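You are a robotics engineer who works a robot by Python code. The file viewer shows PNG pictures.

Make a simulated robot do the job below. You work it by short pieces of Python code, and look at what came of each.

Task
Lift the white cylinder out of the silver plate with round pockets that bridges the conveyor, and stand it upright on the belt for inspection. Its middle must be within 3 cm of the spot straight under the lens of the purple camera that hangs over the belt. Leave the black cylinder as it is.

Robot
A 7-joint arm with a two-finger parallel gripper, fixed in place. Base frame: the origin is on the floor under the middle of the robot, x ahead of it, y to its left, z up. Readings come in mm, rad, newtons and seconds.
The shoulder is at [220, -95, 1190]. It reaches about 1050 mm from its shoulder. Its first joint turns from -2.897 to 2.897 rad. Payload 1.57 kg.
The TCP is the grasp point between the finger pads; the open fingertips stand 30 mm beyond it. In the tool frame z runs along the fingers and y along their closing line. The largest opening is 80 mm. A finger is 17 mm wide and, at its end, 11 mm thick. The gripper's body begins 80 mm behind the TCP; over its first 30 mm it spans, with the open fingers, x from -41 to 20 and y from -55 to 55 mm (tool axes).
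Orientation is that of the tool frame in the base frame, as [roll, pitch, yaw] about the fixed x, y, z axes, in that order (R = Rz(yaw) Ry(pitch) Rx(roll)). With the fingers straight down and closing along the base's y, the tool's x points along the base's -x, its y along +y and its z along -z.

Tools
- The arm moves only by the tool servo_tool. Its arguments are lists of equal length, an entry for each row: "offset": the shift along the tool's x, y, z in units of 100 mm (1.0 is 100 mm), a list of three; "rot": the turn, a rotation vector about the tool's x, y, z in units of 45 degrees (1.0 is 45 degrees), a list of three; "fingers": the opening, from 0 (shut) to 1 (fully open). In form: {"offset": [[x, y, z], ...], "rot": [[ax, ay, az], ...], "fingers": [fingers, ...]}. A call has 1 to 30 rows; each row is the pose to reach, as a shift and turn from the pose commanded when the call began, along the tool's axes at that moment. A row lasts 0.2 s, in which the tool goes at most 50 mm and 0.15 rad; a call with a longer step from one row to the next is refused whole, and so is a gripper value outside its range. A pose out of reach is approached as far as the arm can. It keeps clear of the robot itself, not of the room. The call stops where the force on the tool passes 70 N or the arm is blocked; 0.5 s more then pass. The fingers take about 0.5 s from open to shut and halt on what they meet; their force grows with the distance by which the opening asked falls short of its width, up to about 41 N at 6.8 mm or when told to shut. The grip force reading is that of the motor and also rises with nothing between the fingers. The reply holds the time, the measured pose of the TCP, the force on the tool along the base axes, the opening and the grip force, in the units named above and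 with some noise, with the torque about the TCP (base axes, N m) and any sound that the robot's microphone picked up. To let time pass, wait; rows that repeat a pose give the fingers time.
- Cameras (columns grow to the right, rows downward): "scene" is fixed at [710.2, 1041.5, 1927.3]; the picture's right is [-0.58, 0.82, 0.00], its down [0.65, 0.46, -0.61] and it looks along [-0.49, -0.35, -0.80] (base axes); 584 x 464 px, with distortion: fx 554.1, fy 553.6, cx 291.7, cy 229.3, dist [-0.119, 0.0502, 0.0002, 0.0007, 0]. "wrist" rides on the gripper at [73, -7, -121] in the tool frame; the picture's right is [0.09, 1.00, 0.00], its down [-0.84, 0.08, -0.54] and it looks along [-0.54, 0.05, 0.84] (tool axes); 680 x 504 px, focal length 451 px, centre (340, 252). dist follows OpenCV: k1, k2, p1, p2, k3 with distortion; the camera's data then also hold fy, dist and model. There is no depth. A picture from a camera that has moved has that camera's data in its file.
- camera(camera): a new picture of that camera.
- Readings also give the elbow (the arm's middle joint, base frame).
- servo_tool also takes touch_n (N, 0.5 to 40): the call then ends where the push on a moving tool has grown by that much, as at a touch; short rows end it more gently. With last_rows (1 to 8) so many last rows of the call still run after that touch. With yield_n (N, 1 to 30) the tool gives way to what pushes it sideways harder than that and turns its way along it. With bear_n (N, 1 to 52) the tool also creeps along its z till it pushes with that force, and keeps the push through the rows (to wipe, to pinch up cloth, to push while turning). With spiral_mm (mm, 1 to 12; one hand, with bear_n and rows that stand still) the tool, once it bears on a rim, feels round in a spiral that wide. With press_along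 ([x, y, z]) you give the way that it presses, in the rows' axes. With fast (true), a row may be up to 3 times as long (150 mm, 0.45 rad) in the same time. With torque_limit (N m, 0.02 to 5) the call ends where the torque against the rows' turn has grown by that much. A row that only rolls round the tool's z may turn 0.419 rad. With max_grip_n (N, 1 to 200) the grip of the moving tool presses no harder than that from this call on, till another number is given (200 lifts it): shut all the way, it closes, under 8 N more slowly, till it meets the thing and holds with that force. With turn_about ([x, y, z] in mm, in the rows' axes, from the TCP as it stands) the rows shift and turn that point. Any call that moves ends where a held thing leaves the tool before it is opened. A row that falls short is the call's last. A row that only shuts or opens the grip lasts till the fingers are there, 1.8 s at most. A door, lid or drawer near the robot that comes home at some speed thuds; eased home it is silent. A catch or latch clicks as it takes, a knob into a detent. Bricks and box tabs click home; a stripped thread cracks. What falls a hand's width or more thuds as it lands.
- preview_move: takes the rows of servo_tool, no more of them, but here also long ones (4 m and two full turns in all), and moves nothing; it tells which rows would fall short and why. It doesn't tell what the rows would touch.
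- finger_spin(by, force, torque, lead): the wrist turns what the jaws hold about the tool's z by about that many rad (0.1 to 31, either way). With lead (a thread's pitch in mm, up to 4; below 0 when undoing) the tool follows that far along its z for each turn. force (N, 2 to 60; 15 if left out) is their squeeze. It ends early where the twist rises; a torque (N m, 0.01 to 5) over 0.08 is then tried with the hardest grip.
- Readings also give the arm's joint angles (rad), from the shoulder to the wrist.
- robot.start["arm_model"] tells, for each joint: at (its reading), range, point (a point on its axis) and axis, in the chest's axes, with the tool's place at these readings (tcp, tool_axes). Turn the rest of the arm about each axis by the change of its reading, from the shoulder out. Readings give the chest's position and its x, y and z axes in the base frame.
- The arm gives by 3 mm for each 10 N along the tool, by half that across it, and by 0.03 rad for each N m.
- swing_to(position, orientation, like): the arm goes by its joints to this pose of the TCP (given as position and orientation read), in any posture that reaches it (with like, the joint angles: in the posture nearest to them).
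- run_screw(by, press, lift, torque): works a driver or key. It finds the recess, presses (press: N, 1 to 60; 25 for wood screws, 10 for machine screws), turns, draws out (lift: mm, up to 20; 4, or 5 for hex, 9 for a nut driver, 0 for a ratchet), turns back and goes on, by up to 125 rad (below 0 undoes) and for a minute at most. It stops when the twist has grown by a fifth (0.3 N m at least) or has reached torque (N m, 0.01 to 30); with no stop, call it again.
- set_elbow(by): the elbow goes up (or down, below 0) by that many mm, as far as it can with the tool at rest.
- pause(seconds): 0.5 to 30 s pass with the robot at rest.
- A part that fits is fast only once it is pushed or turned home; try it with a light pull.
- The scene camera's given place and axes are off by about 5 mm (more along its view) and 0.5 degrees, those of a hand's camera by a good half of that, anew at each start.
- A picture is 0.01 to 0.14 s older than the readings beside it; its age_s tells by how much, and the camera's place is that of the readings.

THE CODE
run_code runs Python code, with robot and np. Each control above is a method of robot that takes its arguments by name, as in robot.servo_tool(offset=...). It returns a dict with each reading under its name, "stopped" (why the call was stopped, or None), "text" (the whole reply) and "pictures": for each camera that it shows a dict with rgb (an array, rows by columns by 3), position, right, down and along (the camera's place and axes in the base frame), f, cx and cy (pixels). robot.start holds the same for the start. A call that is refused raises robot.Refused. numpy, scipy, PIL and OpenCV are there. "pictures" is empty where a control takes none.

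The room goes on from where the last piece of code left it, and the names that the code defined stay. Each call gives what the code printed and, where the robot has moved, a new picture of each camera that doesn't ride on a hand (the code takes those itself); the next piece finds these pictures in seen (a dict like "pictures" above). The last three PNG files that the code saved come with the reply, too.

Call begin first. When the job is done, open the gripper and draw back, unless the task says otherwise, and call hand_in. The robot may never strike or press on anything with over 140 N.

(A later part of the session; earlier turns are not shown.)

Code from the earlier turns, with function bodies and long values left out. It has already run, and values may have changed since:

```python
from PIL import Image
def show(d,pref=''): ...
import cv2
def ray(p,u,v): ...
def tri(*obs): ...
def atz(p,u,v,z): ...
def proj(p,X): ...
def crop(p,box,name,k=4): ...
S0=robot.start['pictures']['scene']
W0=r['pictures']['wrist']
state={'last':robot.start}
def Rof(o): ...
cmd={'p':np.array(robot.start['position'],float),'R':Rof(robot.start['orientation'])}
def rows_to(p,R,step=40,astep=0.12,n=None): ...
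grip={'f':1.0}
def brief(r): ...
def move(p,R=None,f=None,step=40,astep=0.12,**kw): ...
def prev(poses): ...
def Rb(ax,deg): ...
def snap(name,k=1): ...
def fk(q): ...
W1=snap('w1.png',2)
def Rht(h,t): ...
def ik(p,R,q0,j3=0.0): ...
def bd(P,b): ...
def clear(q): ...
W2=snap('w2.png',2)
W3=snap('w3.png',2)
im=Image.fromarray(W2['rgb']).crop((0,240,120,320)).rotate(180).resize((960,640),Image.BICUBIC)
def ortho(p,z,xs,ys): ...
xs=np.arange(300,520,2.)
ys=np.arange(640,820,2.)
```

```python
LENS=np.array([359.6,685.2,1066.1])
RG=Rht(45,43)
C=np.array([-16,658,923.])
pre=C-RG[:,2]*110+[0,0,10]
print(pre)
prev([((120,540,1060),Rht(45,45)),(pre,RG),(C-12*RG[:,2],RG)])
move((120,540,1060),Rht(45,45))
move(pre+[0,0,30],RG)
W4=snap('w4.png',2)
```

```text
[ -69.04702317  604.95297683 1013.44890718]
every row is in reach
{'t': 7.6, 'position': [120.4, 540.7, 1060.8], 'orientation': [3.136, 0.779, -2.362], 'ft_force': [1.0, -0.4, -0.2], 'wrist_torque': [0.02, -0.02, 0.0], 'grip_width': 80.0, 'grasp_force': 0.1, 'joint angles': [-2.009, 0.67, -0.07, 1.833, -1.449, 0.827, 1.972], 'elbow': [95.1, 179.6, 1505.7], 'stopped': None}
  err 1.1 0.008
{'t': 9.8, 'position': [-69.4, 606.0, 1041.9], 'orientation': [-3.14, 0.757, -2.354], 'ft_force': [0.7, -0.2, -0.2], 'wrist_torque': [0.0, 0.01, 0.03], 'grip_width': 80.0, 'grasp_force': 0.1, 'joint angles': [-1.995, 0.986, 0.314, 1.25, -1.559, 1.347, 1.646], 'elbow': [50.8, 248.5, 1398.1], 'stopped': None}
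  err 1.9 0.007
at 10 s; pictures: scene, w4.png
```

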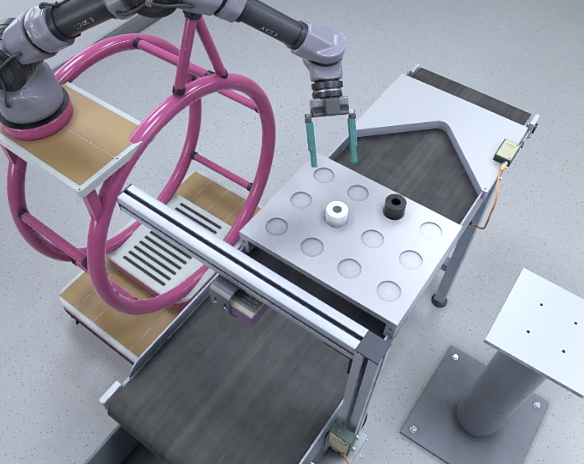

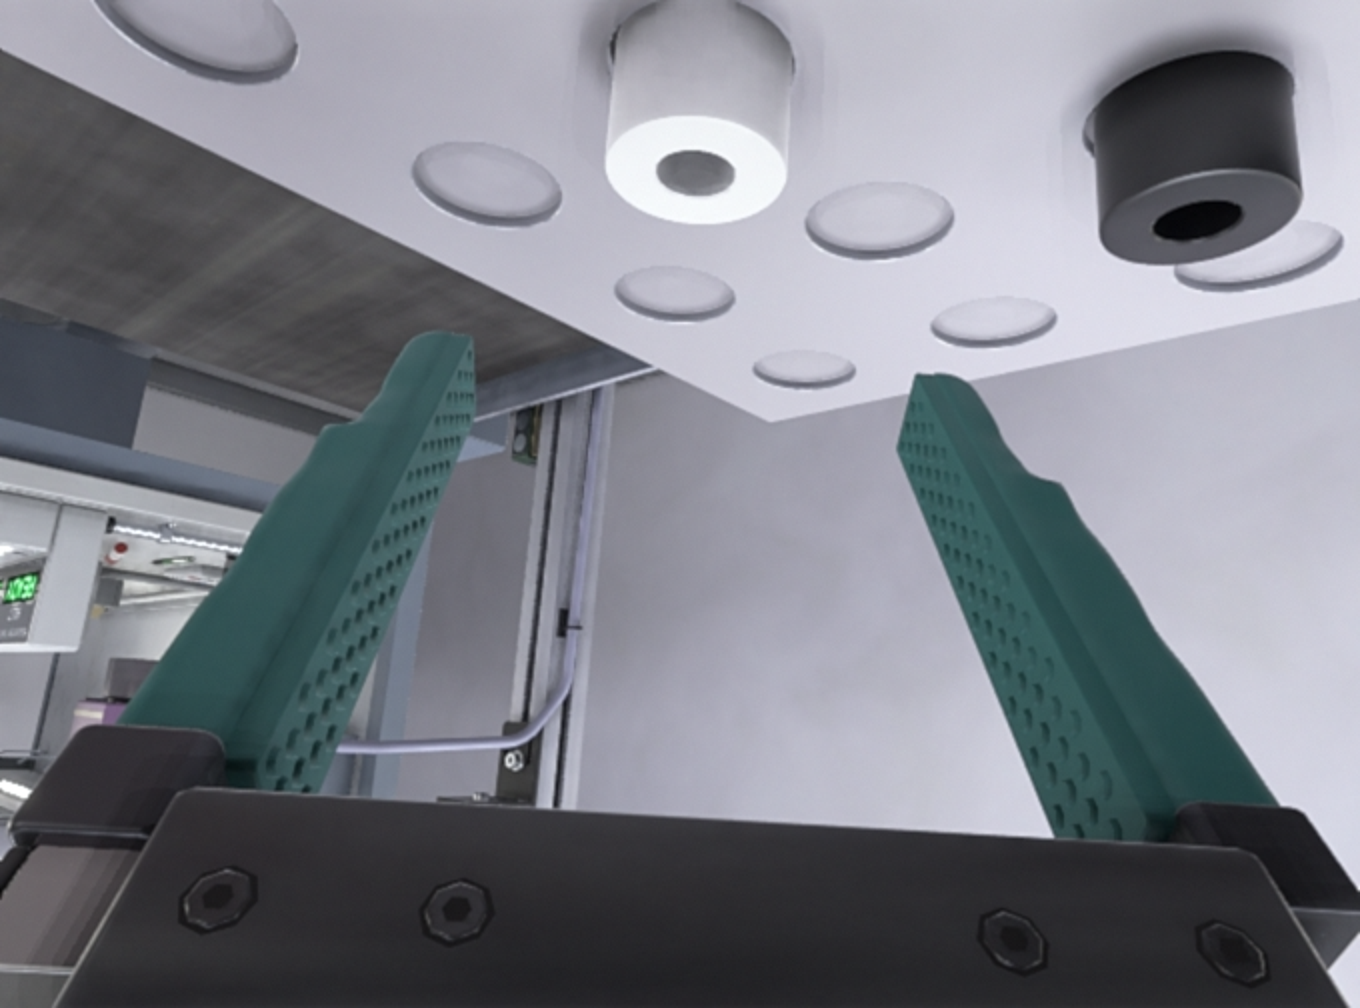

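```python
print(tri((W0,576,236),(W4,348,86.3)), tri((W0,576,236),(W4,348,86.3),(S0,337.3,209.3)))
print('black',tri((W4,599,110),(S0,396,201.5)))
move(C-RG[:,2]*80+[0,0,5],RG)
W5=snap('w5.png',2)
```

```text
(array([-16.4, 661.6, 935.5]), [0.2, 0.2]) (array([-16.4, 659.5, 936.5]), [1.3, 1.6, 2.9])
black (array([-115. ,  757.4,  936.4]), [0.5, 0.5])
{'t': 10.7, 'position': [-56.7, 619.7, 987.2], 'orientation': [-3.141, 0.749, -2.356], 'ft_force': [0.2, -0.1, -0.4], 'wrist_torque': [-0.01, 0.02, -0.01], 'grip_width': 80.0, 'grasp_force': 0.0, 'joint angles': [-1.976, 1.07, 0.3, 1.227, -1.574, 1.278, 1.709], 'elbow': [48.8, 263.5, 1367.1], 'stopped': None}
  err 2.2 0.002
at 11 s; pictures: scene, w5.png
```

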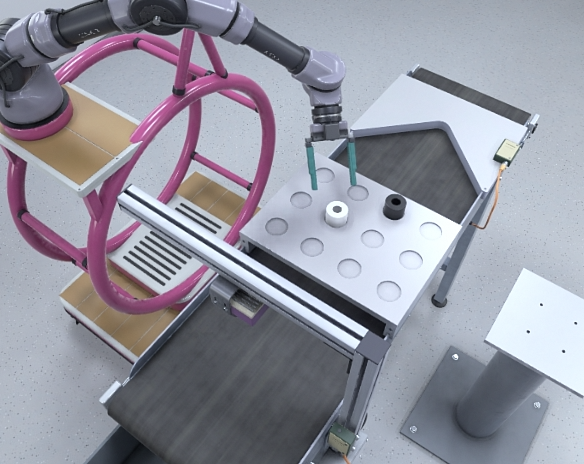

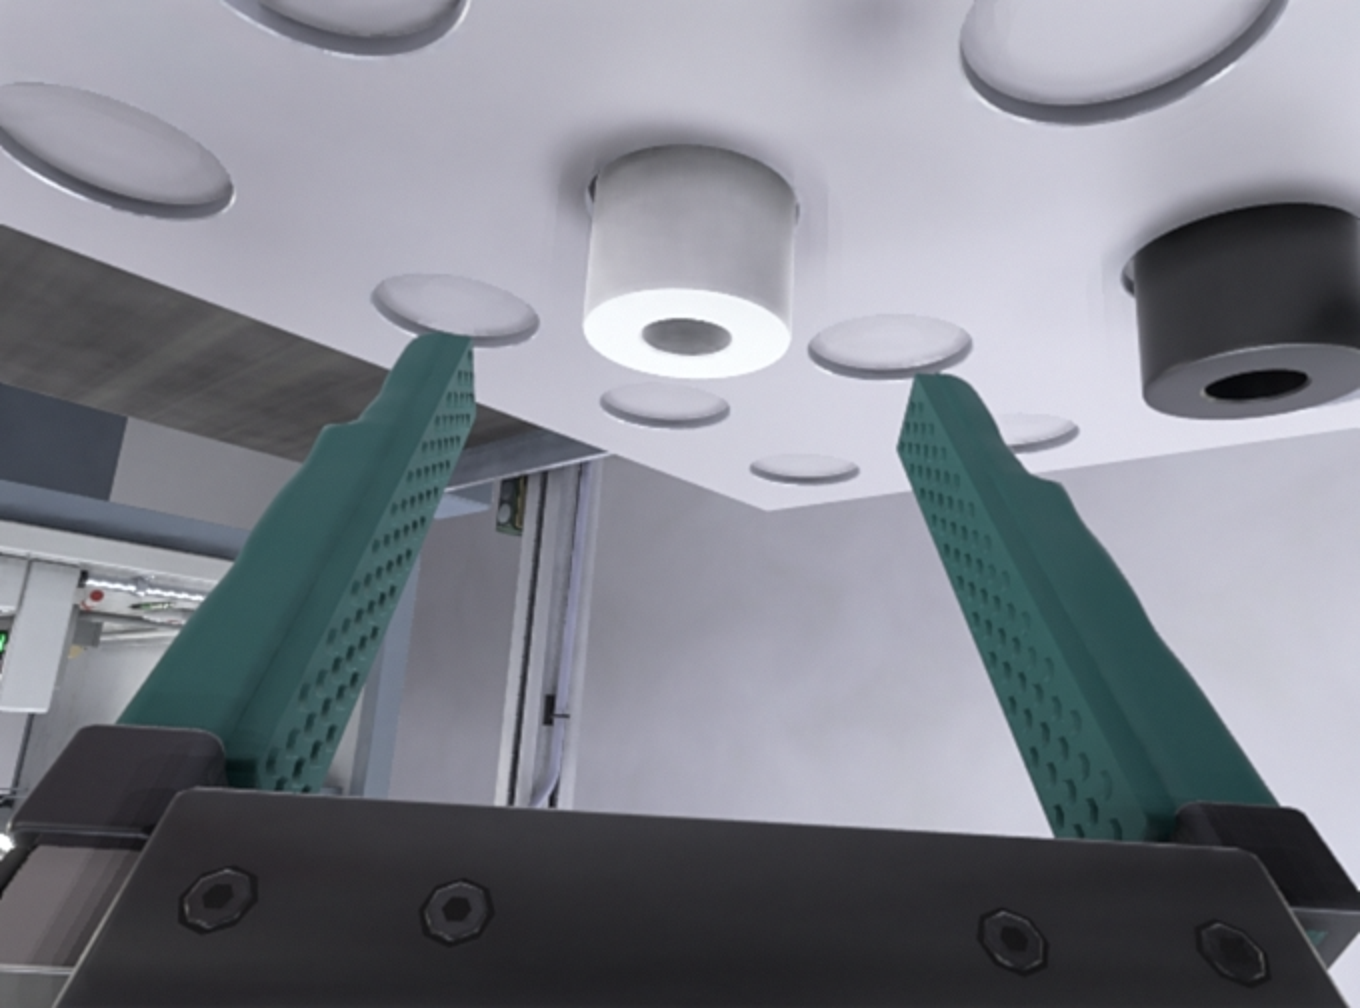

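```python
X,res=tri((W0,576,236),(W4,348,86.3),(W5,343.5,168));print(X,res)
print(tri((W4,348,86.3),(W5,343.5,168)))
print('dia',np.linalg.norm(atz(W5,292,164,X[2])-atz(W5,395.5,170,X[2])))
print('pocket',tri((W4,243.5,91.5),(W5,227.5,155)),tri((W4,440,110),(W5,445,173)))
for sx in (8.5,-8.5):
  for sy in (-40,40):
    print(sx,sy,proj(W5,cmd['p']+cmd['R']@[sx,sy,30])*2)
print('in tool',cmd['R'].T@(X-cmd['p']))
```

```text
[-15.4 662.8 933.9] [0.2, 0.5, 0.3]
(array([-12.6, 665.9, 931.7]), [0.1, 0.1])
dia 48.62612466565682
pocket (array([ 83.7, 662.4, 899.4]), [0.5, 0.5]) (array([-11.4, 768.2, 894.6]), [0.4, 0.4])
8.5 -40 [466.8 340.6]
8.5 40 [908. 379.]
-8.5 -40 [470. 425.]
-8.5 40 [887.8 459.4]
in tool [-7.41556435  1.30840265 79.67112079]
at 11 s; pictures: none, as the robot has not moved
```

```python
C=np.array([-15.5,662,924.])
G=C-15*RG[:,2]
move(G,RG,step=10,touch_n=5)
W6=snap('w6.png',2)
```

```text
{'t': 14.1, 'position': [-21.1, 654.5, 933.3], 'orientation': [-3.14, 0.747, -2.355], 'ft_force': [0.3, -0.6, 0.8], 'wrist_torque': [-0.01, -0.02, 0.01], 'grip_width': 80.0, 'grasp_force': 0.2, 'joint angles': [-1.93, 1.178, 0.279, 1.141, -1.588, 1.199, 1.716], 'elbow': [64.2, 288.6, 1320.6], 'stopped': None}
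  err 2.4 0.004
at 14 s; pictures: scene, w6.png
```

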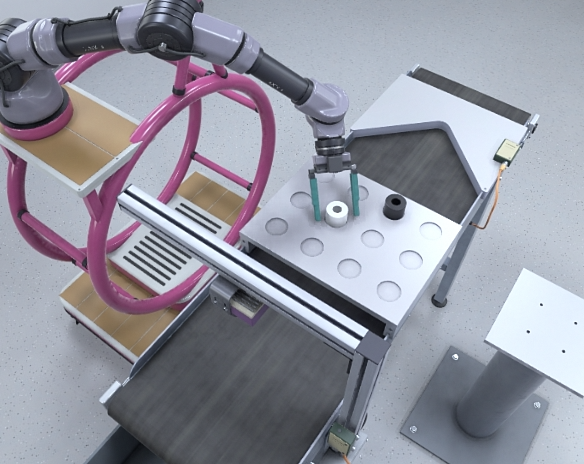

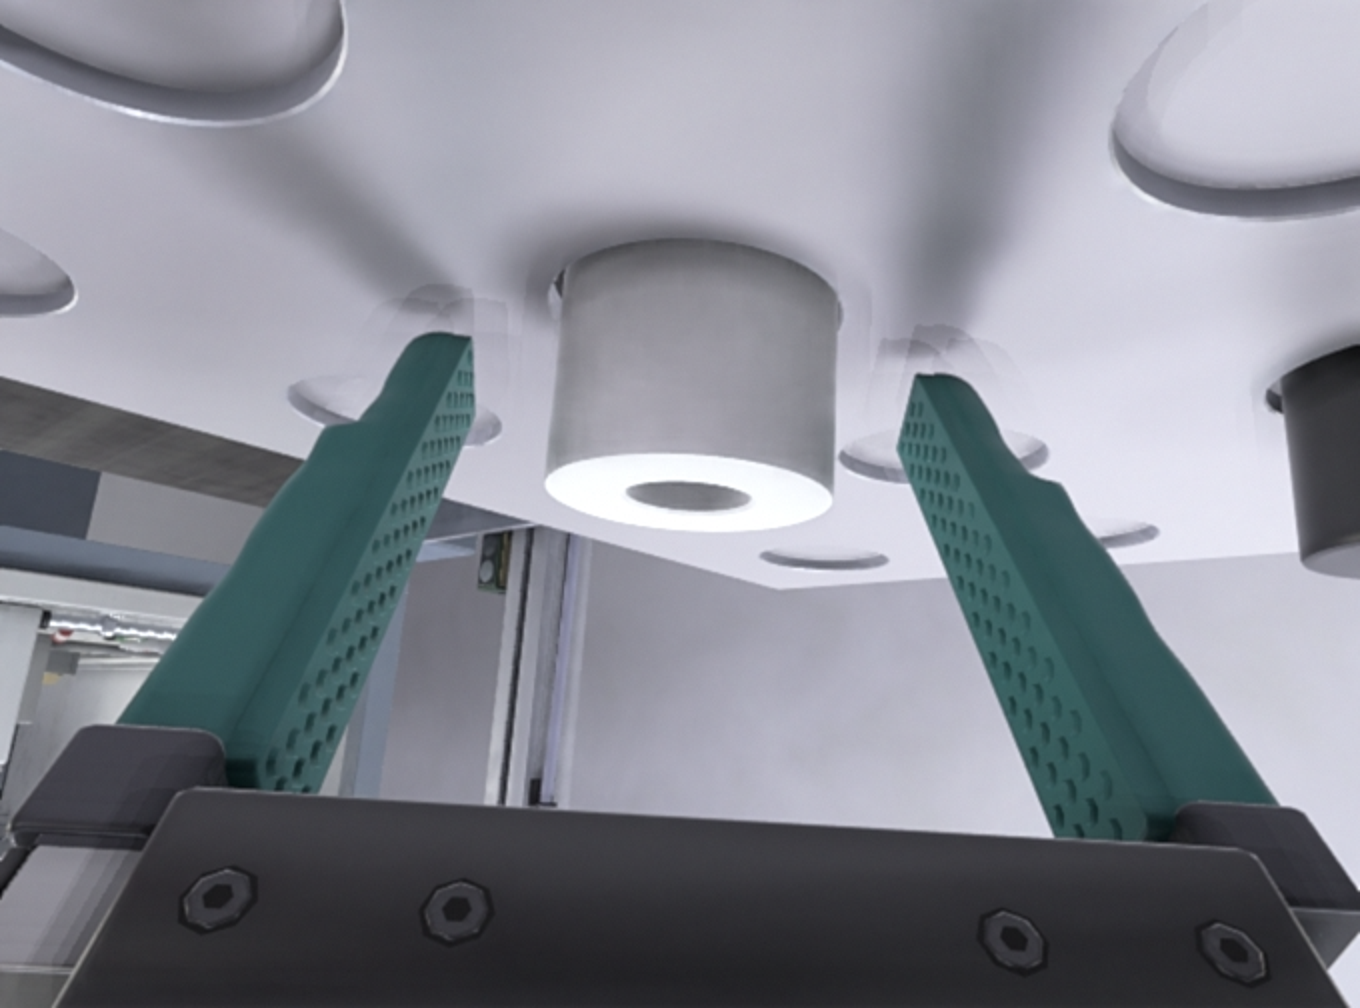

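```python
X,res=tri((W0,576,236),(W4,348,86.3),(W5,343.5,168),(W6,344.5,247.5));print(X,res)
print('top in tool',cmd['R'].T@(X-cmd['p']), 'axis z=922',cmd['R'].T@(np.r_[X[:2],922]-cmd['p']))
grip['f']=0.0
r=robot.servo_tool(offset=[[0,0,0]]*3,rot=[[0,0,0]]*3,fingers=[0,0,0],max_grip_n=25)
brief(r); state['last']=r
Pg=np.array(r['position']); Rg=Rof(r['orientation'])
W7=snap('w7.png',2)
```

```text
[-15.  663.1 933.5] [0.3, 0.6, 0.1, 0.2]
top in tool [-7.76417134  1.76636393  6.91430414] axis z=922 [ 0.04939589  1.77980258 15.35219407]
{'t': 17.1, 'position': [-20.6, 654.1, 933.6], 'orientation': [-3.137, 0.748, -2.352], 'ft_force': [-0.2, 0.9, -0.1], 'wrist_torque': [0.0, 0.0, -0.01], 'grip_width': 49.0, 'grasp_force': 23.8, 'joint angles': [-1.932, 1.176, 0.276, 1.141, -1.587, 1.203, 1.712], 'elbow': [64.2, 288.6, 1320.6], 'stopped': None}
at 17 s; pictures: scene, w7.png
```

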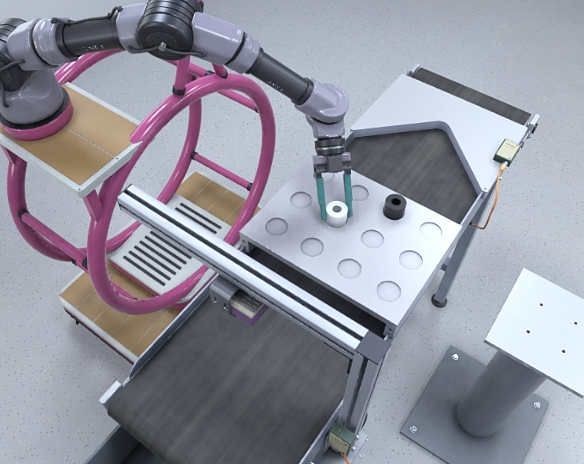

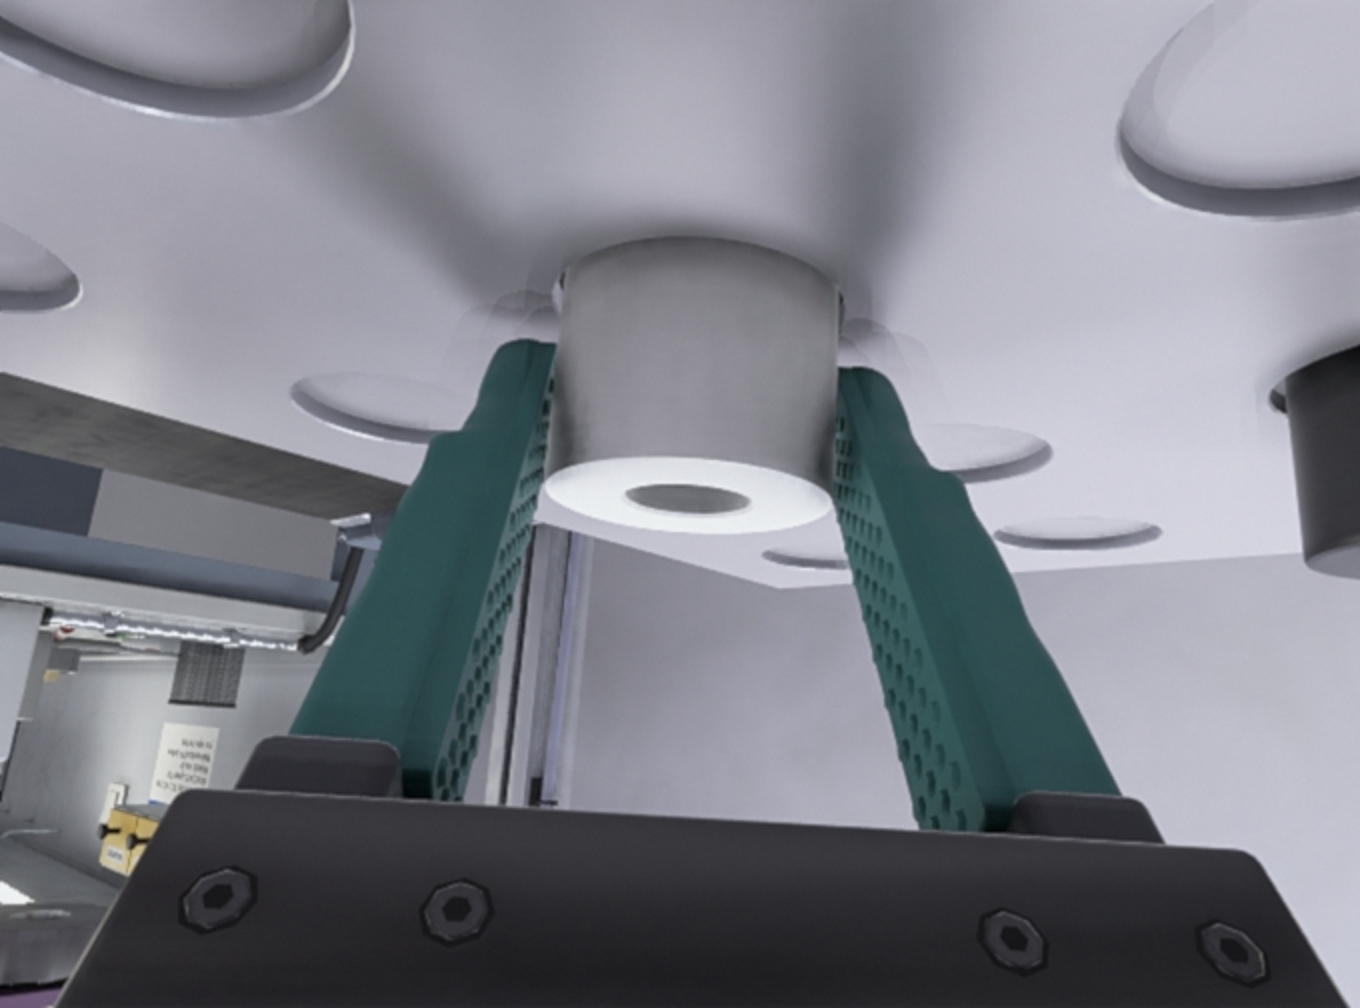

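```python
cmd['p'],cmd['R']=Pg,Rg
move(Pg+[0,0,40],Rg,step=8)
W8=snap('w8.png',1)
ctool=Rg.T@(np.array([-14.5,662.2,934.0])-Pg); print('top centre in tool',ctool)
RP=Rb('z',-10)@Rg
off=RP@ctool
T=np.r_[LENS[:2]-off[:2],825+40-off[2]]; print('T',T)
way=[np.array([120,650,970.]),np.array([230,655,950.]),np.array([295,668,905.]),T+[0,0,18],T]
q0=state['last']['joint angles']
for p in way:
    for j3 in (-0.1,0.28):
        q,e=ik(p,RP,q0,j3); print(p.round(),j3,q.round(2),fk(q)[2][3].round(),clear(q))
prev([(p,RP) for p in way])
```

```text
{'t': 18.9, 'position': [-21.6, 653.2, 973.8], 'orientation': [-3.137, 0.748, -2.352], 'ft_force': [1.0, 0.4, -1.2], 'wrist_torque': [-0.04, 0.03, -0.02], 'grip_width': 49.0, 'grasp_force': 24.2, 'joint angles': [-1.927, 1.114, 0.281, 1.161, -1.559, 1.229, 1.658], 'elbow': [69.2, 282.8, 1348.5], 'stopped': None}
  err 1.4 0.0
top centre in tool [-7.63685377  1.40210759  6.5339543 ]
T [352.18612247 678.28231108 864.6       ]
[120. 650. 970.] -0.1 [-1.96  1.03 -0.1   1.33 -1.2   0.95  1.73] [  74.  271. 1378.] {'upper': {}, 'fore': {}, 'hand': {'plate': 123}, 'wcam': {'plate': 104}}
[120. 650. 970.] 0.28 [-1.74  1.05  0.28  1.33 -1.59  1.18  1.78] [ 142.  294. 1372.] {'upper': {}, 'fore': {}, 'hand': {'plate': 123}, 'wcam': {'plate': 104}}
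[230. 655. 950.] -0.1 [-1.8   1.02 -0.1   1.42 -1.29  0.79  1.82] [ 133.  288. 1381.] {'upper': {}, 'fore': {}, 'hand': {'beam': 191, 'cam': 143, 'plate': 109, 'rail': 188}, 'wcam': {'plate': 84, 'rail': 147}}
[230. 655. 950.] 0.28 [-1.57  1.04  0.28  1.42 -1.68  1.04  1.85] [ 208.  300. 1376.] {'upper': {}, 'fore': {'beam': 186}, 'hand': {'beam': 191, 'cam': 143, 'plate': 109, 'rail': 188}, 'wcam': {'plate': 84, 'rail': 147}}
[295. 668. 905.] -0.1 [-1.71  1.11 -0.1   1.37 -1.35  0.7   1.87] [ 169.  309. 1347.] {'upper': {}, 'fore': {'beam': 161, 'cam': 161, 'plate': 166}, 'hand': {'beam': 167, 'cam': 111, 'plate': 115, 'rail': 163}, 'wcam': {'cam': 181, 'plate': 54, 'rail': 112}}
[295. 668. 905.] 0.28 [-1.48  1.13  0.28  1.37 -1.75  0.97  1.87] [ 247.  314. 1340.] {'upper': {}, 'fore': {'beam': 122, 'cam': 161, 'plate': 166}, 'hand': {'beam': 167, 'cam': 111, 'plate': 115, 'rail': 163}, 'wcam': {'cam': 181, 'plate': 54, 'rail': 112}}
[352. 678. 883.] -0.1 [-1.62  1.16 -0.1   1.31 -1.38  0.64  1.86] [ 203.  320. 1324.] {'upper': {}, 'fore': {'beam': 110, 'cam': 105, 'plate': 161}, 'hand': {'beam': 135, 'cam': 82, 'plate': 147, 'rail': 157}, 'wcam': {'cam': 159, 'plate': 96, 'rail': 103}}
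[352. 678. 883.] 0.28 [-1.4   1.18  0.28  1.31 -1.79  0.91  1.86] [ 280.  318. 1318.] {'upper': {'beam': 172}, 'fore': {'beam': 72, 'cam': 105, 'plate': 161}, 'hand': {'beam': 135, 'cam': 82, 'plate': 147, 'rail': 157}, 'wcam': {'cam': 159, 'plate': 96, 'rail': 103}}
[352. 678. 865.] -0.1 [-1.62  1.2  -0.1   1.29 -1.4   0.64  1.89] [ 203.  325. 1310.] {'upper': {}, 'fore': {'beam': 112, 'cam': 108, 'plate': 146, 'rail': 190}, 'hand': {'beam': 147, 'cam': 94, 'plate': 136, 'rail': 148}, 'wcam': {'cam': 174, 'plate': 94, 'rail': 93}}
[352. 678. 865.] 0.28 [-1.4   1.22  0.28  1.29 -1.81  0.9   1.88] [ 281.  322. 1304.] {'upper': {'beam': 159}, 'fore': {'beam': 68, 'cam': 108, 'plate': 146, 'rail': 190}, 'hand': {'beam': 147, 'cam': 94, 'plate': 136, 'rail': 148}, 'wcam': {'cam': 174, 'plate': 94, 'rail': 93}}
every row is in reach
at 19 s; pictures: scene, w8.png
```

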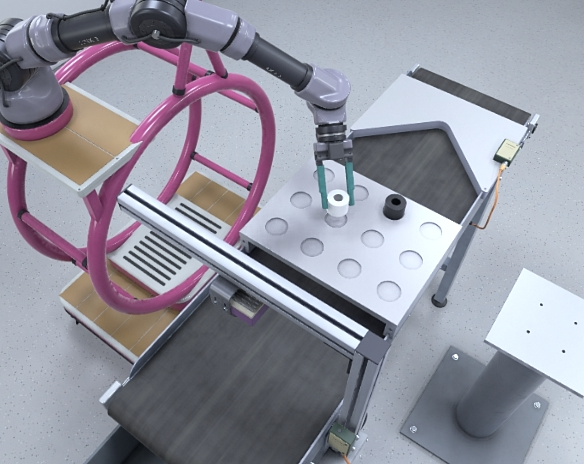

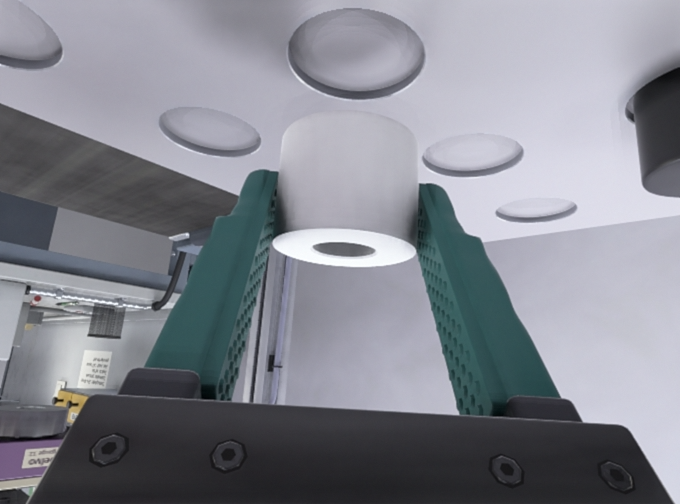

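```python
move(np.array([120,650,975.]),RP,step=25)
r=move(np.array([235,655,955.]),RP,step=20)
print(clear(r['joint angles']))
W9=snap('w9.png',1)
```

```text
{'t': 20.6, 'position': [122.0, 648.9, 977.8], 'orientation': [3.141, 0.749, -2.532], 'ft_force': [-0.2, 0.0, -1.3], 'wrist_torque': [-0.03, -0.01, -0.04], 'grip_width': 49.0, 'grasp_force': 24.2, 'joint angles': [-1.752, 1.03, 0.253, 1.339, -1.566, 1.166, 1.785], 'elbow': [139.8, 290.3, 1378.1], 'stopped': None}
  err 3.6 0.004
{'t': 22.2, 'position': [235.4, 655.4, 955.0], 'orientation': [3.141, 0.75, -2.531], 'ft_force': [0.3, 0.1, -1.4], 'wrist_torque': [0.01, -0.04, 0.01], 'grip_width': 49.0, 'grasp_force': 24.5, 'joint angles': [-1.595, 1.025, 0.232, 1.424, -1.635, 1.005, 1.854], 'elbow': [203.2, 296.8, 1380.0], 'stopped': None}
  err 0.6 0.004
{'upper': {}, 'fore': {'beam': 189}, 'hand': {'beam': 185, 'cam': 138, 'plate': 115, 'rail': 191}, 'wcam': {'plate': 88, 'rail': 151}}
at 22 s; pictures: scene, w9.png
```

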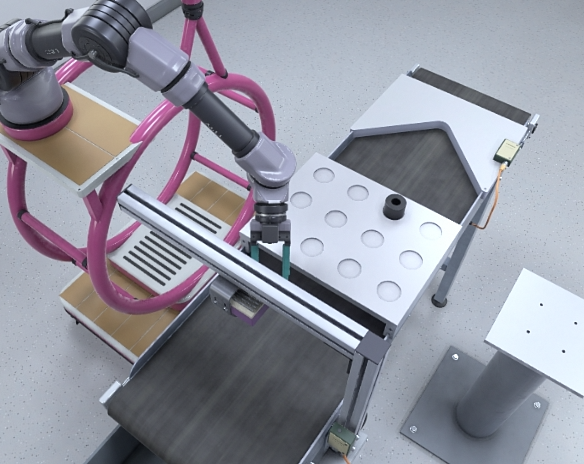

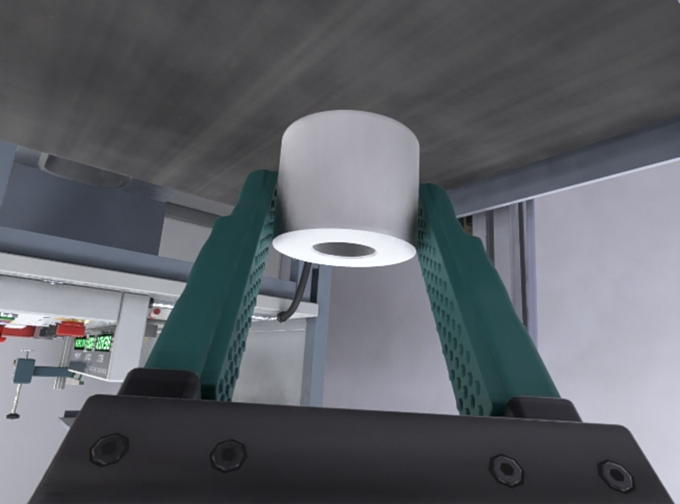

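```python
r=robot.set_elbow(by=15); brief(r); print(r['text'])
cmd['p'],cmd['R']=np.array(r['position']),Rof(r['orientation'])
q0=r['joint angles']
for p in [np.array([305,670,915.]),T+[0,0,18],T]:
    q,e=ik(p,RP,q0,q0[2]); print(p.round(),q.round(2),fk(q)[2][3].round(),clear(q))
```

```text
{'t': 22.7, 'position': [233.1, 655.2, 954.8], 'orientation': [-3.141, 0.75, -2.533], 'ft_force': [-0.4, 0.5, -1.0], 'wrist_torque': [-0.03, 0.0, -0.01], 'grip_width': 49.0, 'grasp_force': 24.6, 'joint angles': [-1.623, 1.021, 0.188, 1.422, -1.593, 0.976, 1.854], 'elbow': [191.4, 296.1, 1384.2], 'stopped': None}
t: 22.7
position: [233.1, 655.2, 954.8]
orientation: [-3.141, 0.75, -2.533]
ft_force: [-0.4, 0.5, -1.0]
wrist_torque: [-0.03, 0.0, -0.01]
grip_width: 49.0
grasp_force: 24.6
joint angles: [-1.623, 1.021, 0.188, 1.422, -1.593, 0.976, 1.854]
elbow: [191.4, 296.1, 1384.2]
chest position: [220.9, 2.0, 1189.1]
chest axes: [[1.0, -0.0001, -0.0005], [0.0001, 1.0, -0.001], [0.0005, 0.001, 1.0]]
[305. 670. 915.] [-1.52  1.1   0.19  1.37 -1.65  0.89  1.86] [ 234.  311. 1351.] {'upper': {}, 'fore': {'beam': 127, 'cam': 151, 'plate': 177}, 'hand': {'beam': 153, 'cam': 97, 'plate': 129, 'rail': 171}, 'wcam': {'cam': 167, 'plate': 68, 'rail': 122}}
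[352. 678. 883.] [-1.45  1.17  0.19  1.31 -1.7   0.84  1.87] [ 262.  319. 1322.] {'upper': {'beam': 180}, 'fore': {'beam': 83, 'cam': 105, 'plate': 161}, 'hand': {'beam': 135, 'cam': 82, 'plate': 147, 'rail': 157}, 'wcam': {'cam': 159, 'plate': 96, 'rail': 103}}
[352. 678. 865.] [-1.45  1.2   0.19  1.29 -1.72  0.84  1.89] [ 262.  323. 1308.] {'upper': {'beam': 168}, 'fore': {'beam': 81, 'cam': 108, 'plate': 146, 'rail': 190}, 'hand': {'beam': 147, 'cam': 94, 'plate': 136, 'rail': 148}, 'wcam': {'cam': 174, 'plate': 94, 'rail': 93}}
at 23 s; pictures: scene
```

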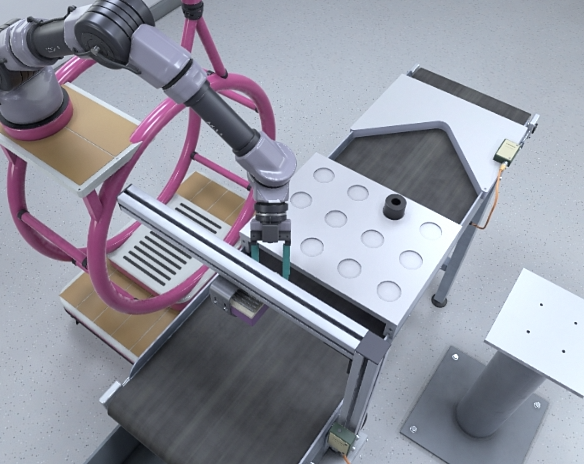

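```python
r=move(np.array([305,670,915.]),RP,step=10,touch_n=6)
print(clear(r['joint angles']))
if not r['stopped']:
    r=move(T+[0,0,18],RP,step=10,touch_n=6)
    print(clear(r['joint angles']))
W10=snap('w10.png',2)
```

```text
{'t': 26.6, 'position': [308.0, 668.8, 914.2], 'orientation': [-3.141, 0.749, -2.522], 'ft_force': [-0.7, -0.6, -0.4], 'wrist_torque': [0.02, 0.02, 0.0], 'grip_width': 49.0, 'grasp_force': 24.7, 'joint angles': [-1.532, 1.094, 0.157, 1.377, -1.634, 0.862, 1.876], 'elbow': [231.3, 311.4, 1354.0], 'stopped': None}
  err 3.3 0.008
{'upper': {}, 'fore': {'beam': 128, 'cam': 150, 'plate': 178}, 'hand': {'beam': 151, 'cam': 95, 'plate': 131, 'rail': 171}, 'wcam': {'cam': 165, 'plate': 70, 'rail': 122}}
{'t': 29.3, 'position': [351.9, 680.8, 882.1], 'orientation': [-3.126, 0.748, -2.522], 'ft_force': [0.6, -0.6, -0.5], 'wrist_torque': [-0.02, 0.01, -0.01], 'grip_width': 49.0, 'grasp_force': 24.2, 'joint angles': [-1.484, 1.171, 0.14, 1.3, -1.634, 0.817, 1.855], 'elbow': [251.5, 320.0, 1321.3], 'stopped': None}
  err 2.6 0.009
{'upper': {'beam': 184}, 'fore': {'beam': 91, 'cam': 107, 'plate': 160}, 'hand': {'beam': 137, 'cam': 84, 'plate': 145, 'rail': 159}, 'wcam': {'cam': 159, 'plate': 93, 'rail': 105}}
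at 29 s; pictures: scene, w10.png
```

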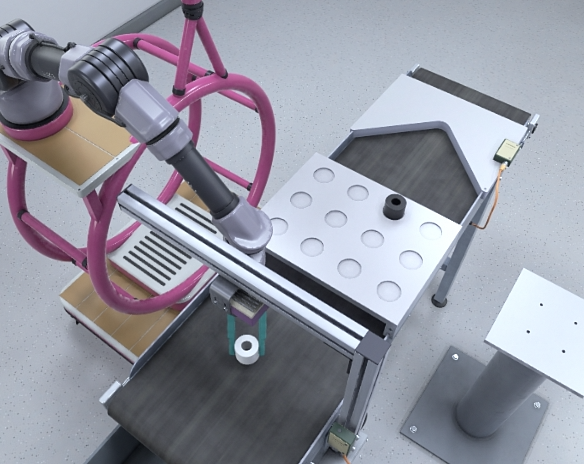

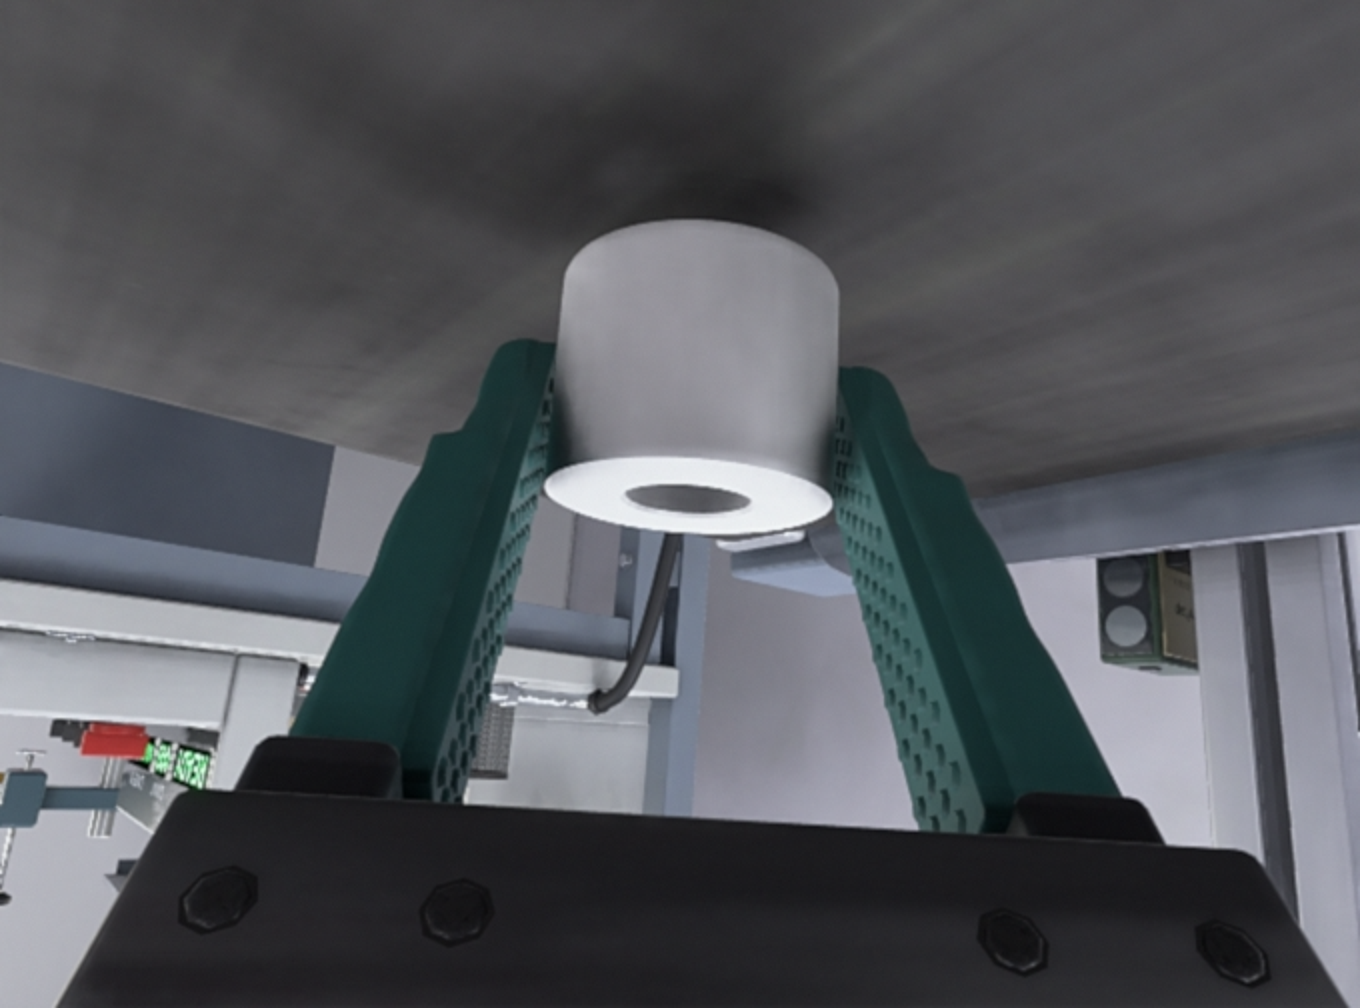

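```python
r=move(T+[0,0,-8],RP,step=1.2,touch_n=3)
r=robot.pause(seconds=0.6); brief(r)
cmd['p'],cmd['R']=np.array(r['position']),Rof(r['orientation'])
print('cyl top',cmd['p']+cmd['R']@ctool)
W11=snap('w11.png',2)
```

```text
{'t': 34.2, 'position': [349.9, 678.9, 860.1], 'orientation': [-3.137, 0.745, -2.529], 'ft_force': [-0.5, 0.2, -1.5], 'wrist_torque': [-0.01, 0.0, 0.0], 'grip_width': 49.0, 'grasp_force': 24.1, 'joint angles': [-1.489, 1.206, 0.129, 1.288, -1.655, 0.798, 1.902], 'elbow': [250.1, 323.3, 1305.4], 'stopped': "stopped in row 22: the force on the tool changed by as much as was asked; the commanded pose now lies on the row's line, as far along as the tool got"}
  err 4.2 0.004
t: 34.2
position: [349.9, 678.9, 860.1]
orientation: [-3.137, 0.745, -2.529]
ft_force: [-0.5, 0.2, -1.5]
wrist_torque: [-0.01, 0.0, 0.0]
grip_width: 49.0
grasp_force: 24.1
joint angles: [-1.489, 1.206, 0.129, 1.288, -1.655, 0.798, 1.902]
elbow: [250.1, 323.3, 1305.4]
joints allow a turn about the tool's z of: [1.047, -4.887]
chest position: [221.1, 2.2, 1189.1]
chest axes: [[1.0, 0.0, -0.0006], [0.0, 1.0, -0.0012], [0.0006, 0.0012, 1.0]]
stopped in row 22: the force on the tool changed by as much as was asked; the commanded pose now lies on the row's line, as far along as the tool got
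{'t': 34.8, 'position': [349.9, 678.9, 860.3], 'orientation': [-3.137, 0.744, -2.53], 'ft_force': [0.8, 0.9, -0.4], 'wrist_torque': [-0.01, 0.02, -0.01], 'grip_width': 49.0, 'grasp_force': 24.0, 'joint angles': [-1.489, 1.206, 0.129, 1.288, -1.655, 0.798, 1.902], 'elbow': [250.1, 323.3, 1305.4], 'stopped': None}
cyl top [357.33906124 685.79281545 860.65980987]
at 35 s; pictures: scene, w11.png
```

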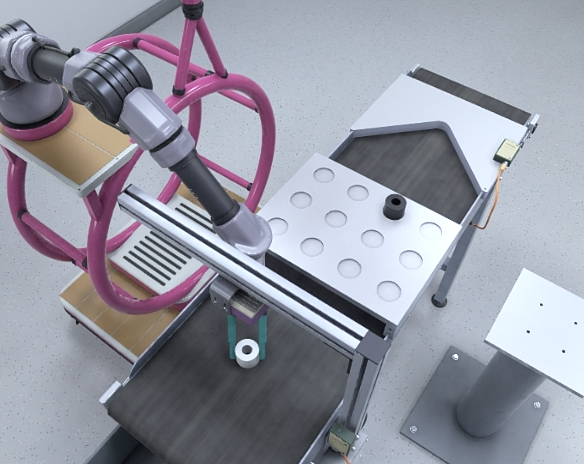

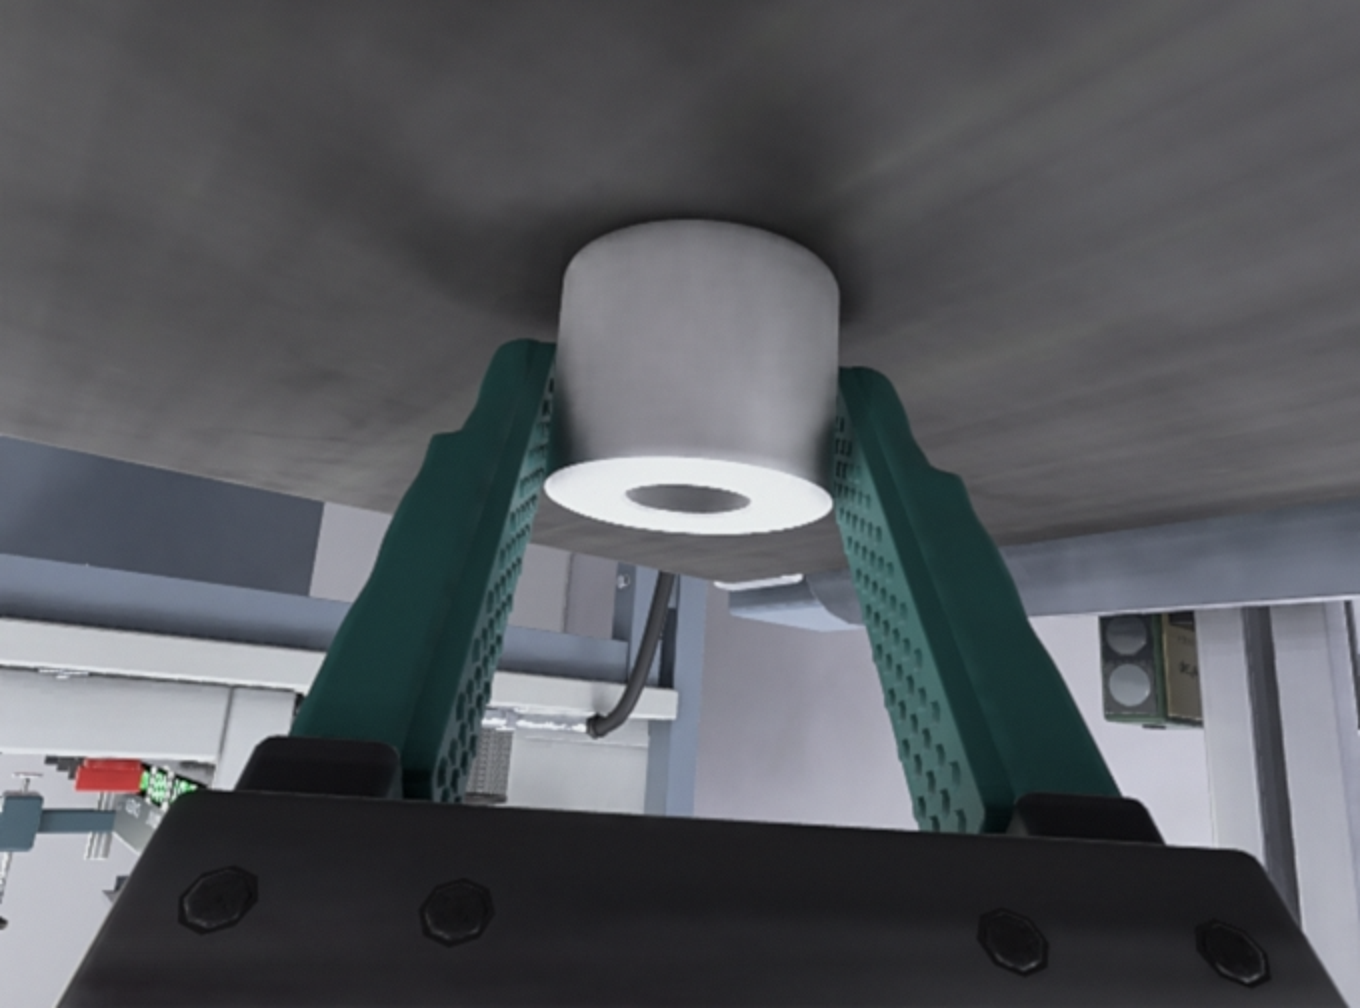

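```python
d=cmd['R'].T@np.array([0,0,-1.5])/100
r=robot.servo_tool(offset=[(d*k/3).tolist() for k in (1,2,3)],rot=[[0,0,0]]*3,fingers=[0]*3); brief(r)
r=robot.pause(seconds=1.0); brief(r)
cmd['p'],cmd['R']=np.array(r['position']),Rof(r['orientation'])
```

```text
{'t': 35.5, 'position': [349.9, 678.7, 859.9], 'orientation': [-3.136, 0.746, -2.531], 'ft_force': [1.0, -2.2, 3.0], 'wrist_torque': [0.05, -0.15, -0.07], 'grip_width': 49.0, 'grasp_force': 24.3, 'joint angles': [-1.491, 1.208, 0.127, 1.288, -1.656, 0.799, 1.906], 'elbow': [246.4, 324.9, 1307.8], 'stopped': None}
{'t': 36.5, 'position': [349.8, 678.7, 859.9], 'orientation': [-3.135, 0.749, -2.53], 'ft_force': [-0.5, -1.0, 2.4], 'wrist_torque': [0.05, -0.09, -0.07], 'grip_width': 49.0, 'grasp_force': 24.3, 'joint angles': [-1.492, 1.208, 0.127, 1.288, -1.658, 0.799, 1.908], 'elbow': [244.3, 326.7, 1306.9], 'stopped': None}
at 37 s; pictures: scene
```

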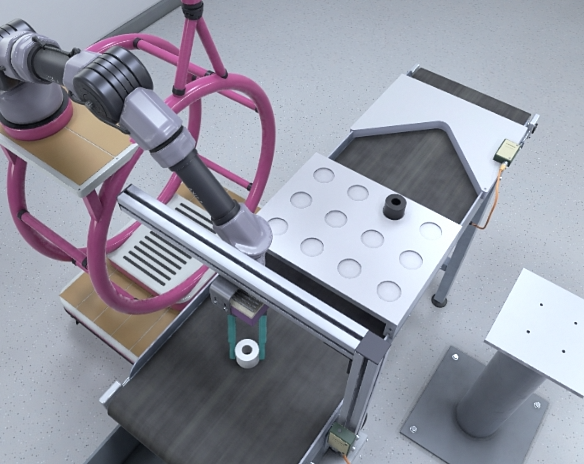

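```python
r=robot.servo_tool(offset=[[0,0,0]]*4,rot=[[0,0,0]]*4,fingers=[0.68,0.8,1,1]); brief(r); print(r['text'][-200:])
grip['f']=1.0
cmd['p'],cmd['R']=np.array(r['position']),Rof(r['orientation'])
assert r['grip_width']>75
r=move(cmd['p']-85*RP[:,2],RP,step=10,touch_n=6)
print(clear(r['joint angles']))
W12=snap('w12.png',2)
```

```text
{'t': 38.6, 'position': [349.8, 678.7, 860.0], 'orientation': [-3.134, 0.745, -2.531], 'ft_force': [-1.3, -0.4, -0.1], 'wrist_torque': [-0.02, -0.01, 0.0], 'grip_width': 79.7, 'grasp_force': 0.1, 'joint angles': [-1.489, 1.208, 0.129, 1.288, -1.653, 0.799, 1.901], 'elbow': [247.9, 327.9, 1305.2], 'stopped': None}
ow: [247.9, 327.9, 1305.2]
joints allow a turn about the tool's z of: [1.047, -4.887]
chest position: [221.1, 2.1, 1189.1]
chest axes: [[1.0, 0.0, -0.0006], [0.0, 1.0, -0.0011], [0.0006, 0.0011, 1.0]]
{'t': 42.6, 'position': [303.4, 643.9, 920.4], 'orientation': [-3.136, 0.752, -2.52], 'ft_force': [0.7, 0.8, 0.3], 'wrist_torque': [0.01, -0.04, 0.0], 'grip_width': 79.7, 'grasp_force': 0.2, 'joint angles': [-1.552, 1.042, 0.131, 1.487, -1.665, 0.841, 1.967], 'elbow': [223.3, 301.7, 1375.4], 'stopped': None}
  err 2.8 0.007
{'upper': {}, 'fore': {'beam': 136, 'cam': 166, 'plate': 181}, 'hand': {'beam': 152, 'cam': 101, 'plate': 130, 'rail': 157}, 'wcam': {'cam': 176, 'plate': 70, 'rail': 112}}
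at 43 s; pictures: scene, w12.png
```

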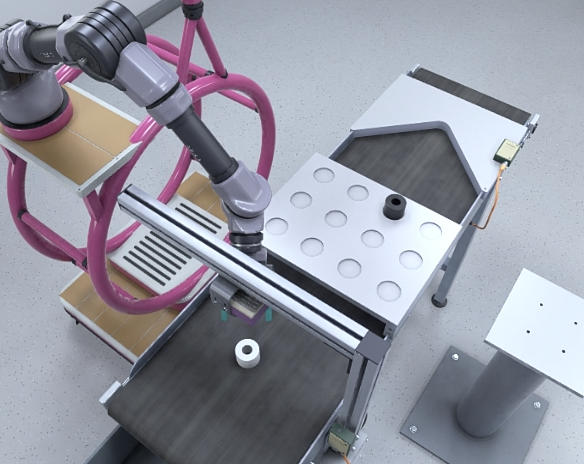

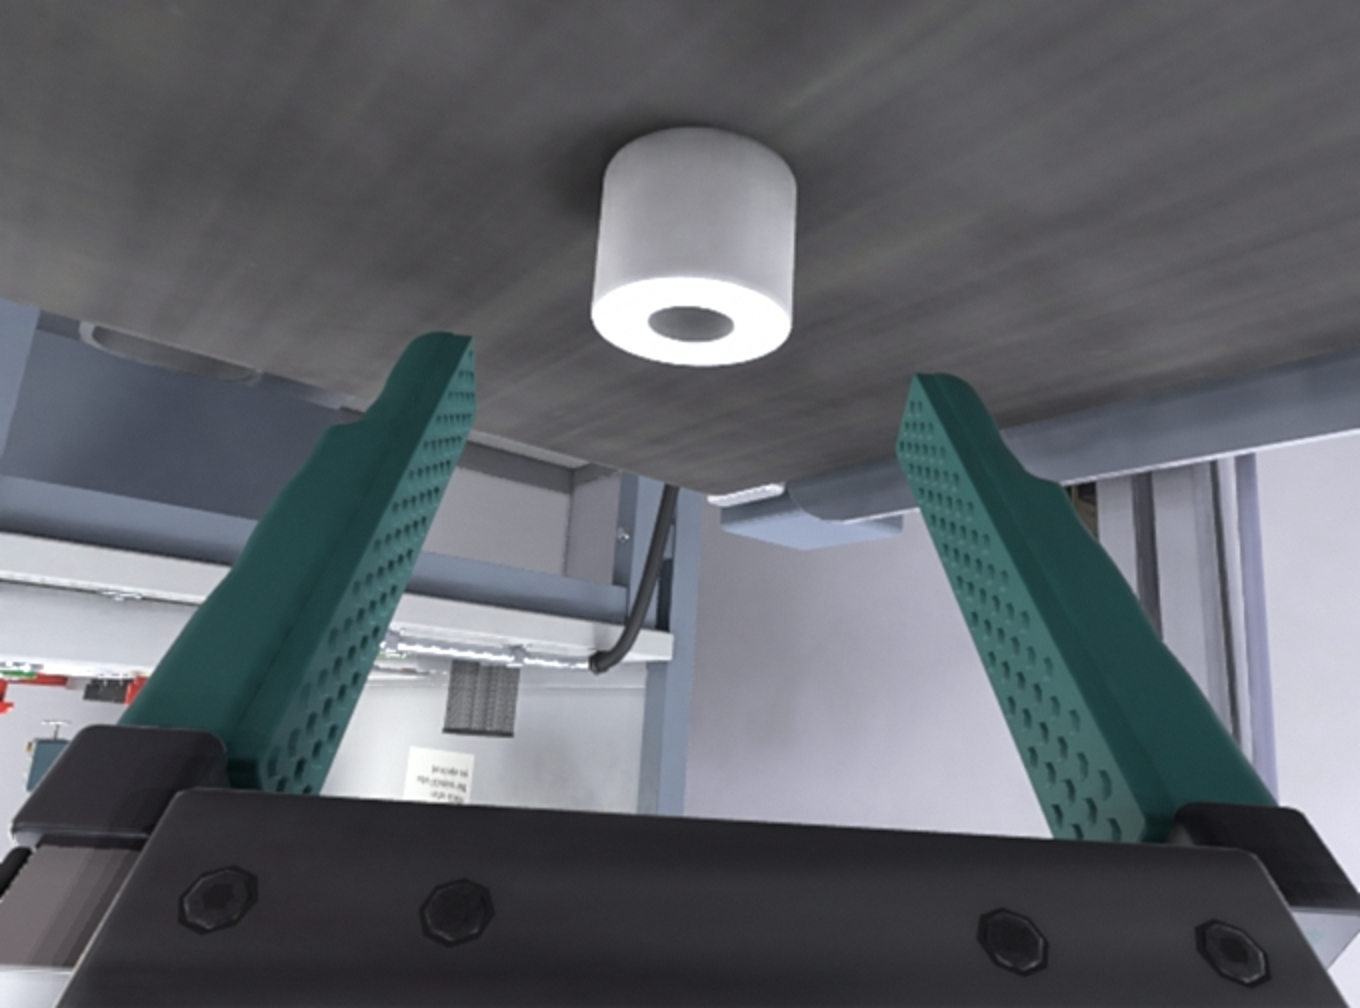

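```python
Sa=seen['scene']
move(np.array([225,600,985.]),RP,step=20)
move(np.array([120,540,1060.]),Rht(40,42),step=25)
robot.pause(seconds=5)
W13=snap('w13.png',2)
print('cyl top',tri((W12,346,162),(Sa,247,349.5)))
print('pred',proj(W13,[357.3,685.8,861])*2,proj(W13,LENS)*2)
```

```text
{'t': 44.5, 'position': [226.2, 600.6, 983.0], 'orientation': [3.138, 0.744, -2.528], 'ft_force': [0.5, 0.6, 0.9], 'wrist_torque': [0.01, 0.04, 0.02], 'grip_width': 79.7, 'grasp_force': 0.0, 'joint angles': [-1.644, 0.878, 0.173, 1.642, -1.613, 0.941, 1.97], 'elbow': [186.1, 262.7, 1435.6], 'stopped': None}
  err 2.4 0.008
{'t': 46.8, 'position': [118.3, 539.9, 1061.3], 'orientation': [3.139, 0.732, -2.449], 'ft_force': [0.0, 0.2, 0.5], 'wrist_torque': [-0.01, -0.04, -0.02], 'grip_width': 79.7, 'grasp_force': 0.0, 'joint angles': [-1.773, 0.696, 0.25, 1.777, -1.539, 1.063, 1.909], 'elbow': [152.3, 209.0, 1495.8], 'stopped': None}
  err 2.1 0.004
cyl top (array([357. , 681.1, 861.8]), [3.4, 3.4])
pred [588.4 256.6] [544.6 662.2]
at 52 s; pictures: scene, w13.png
```

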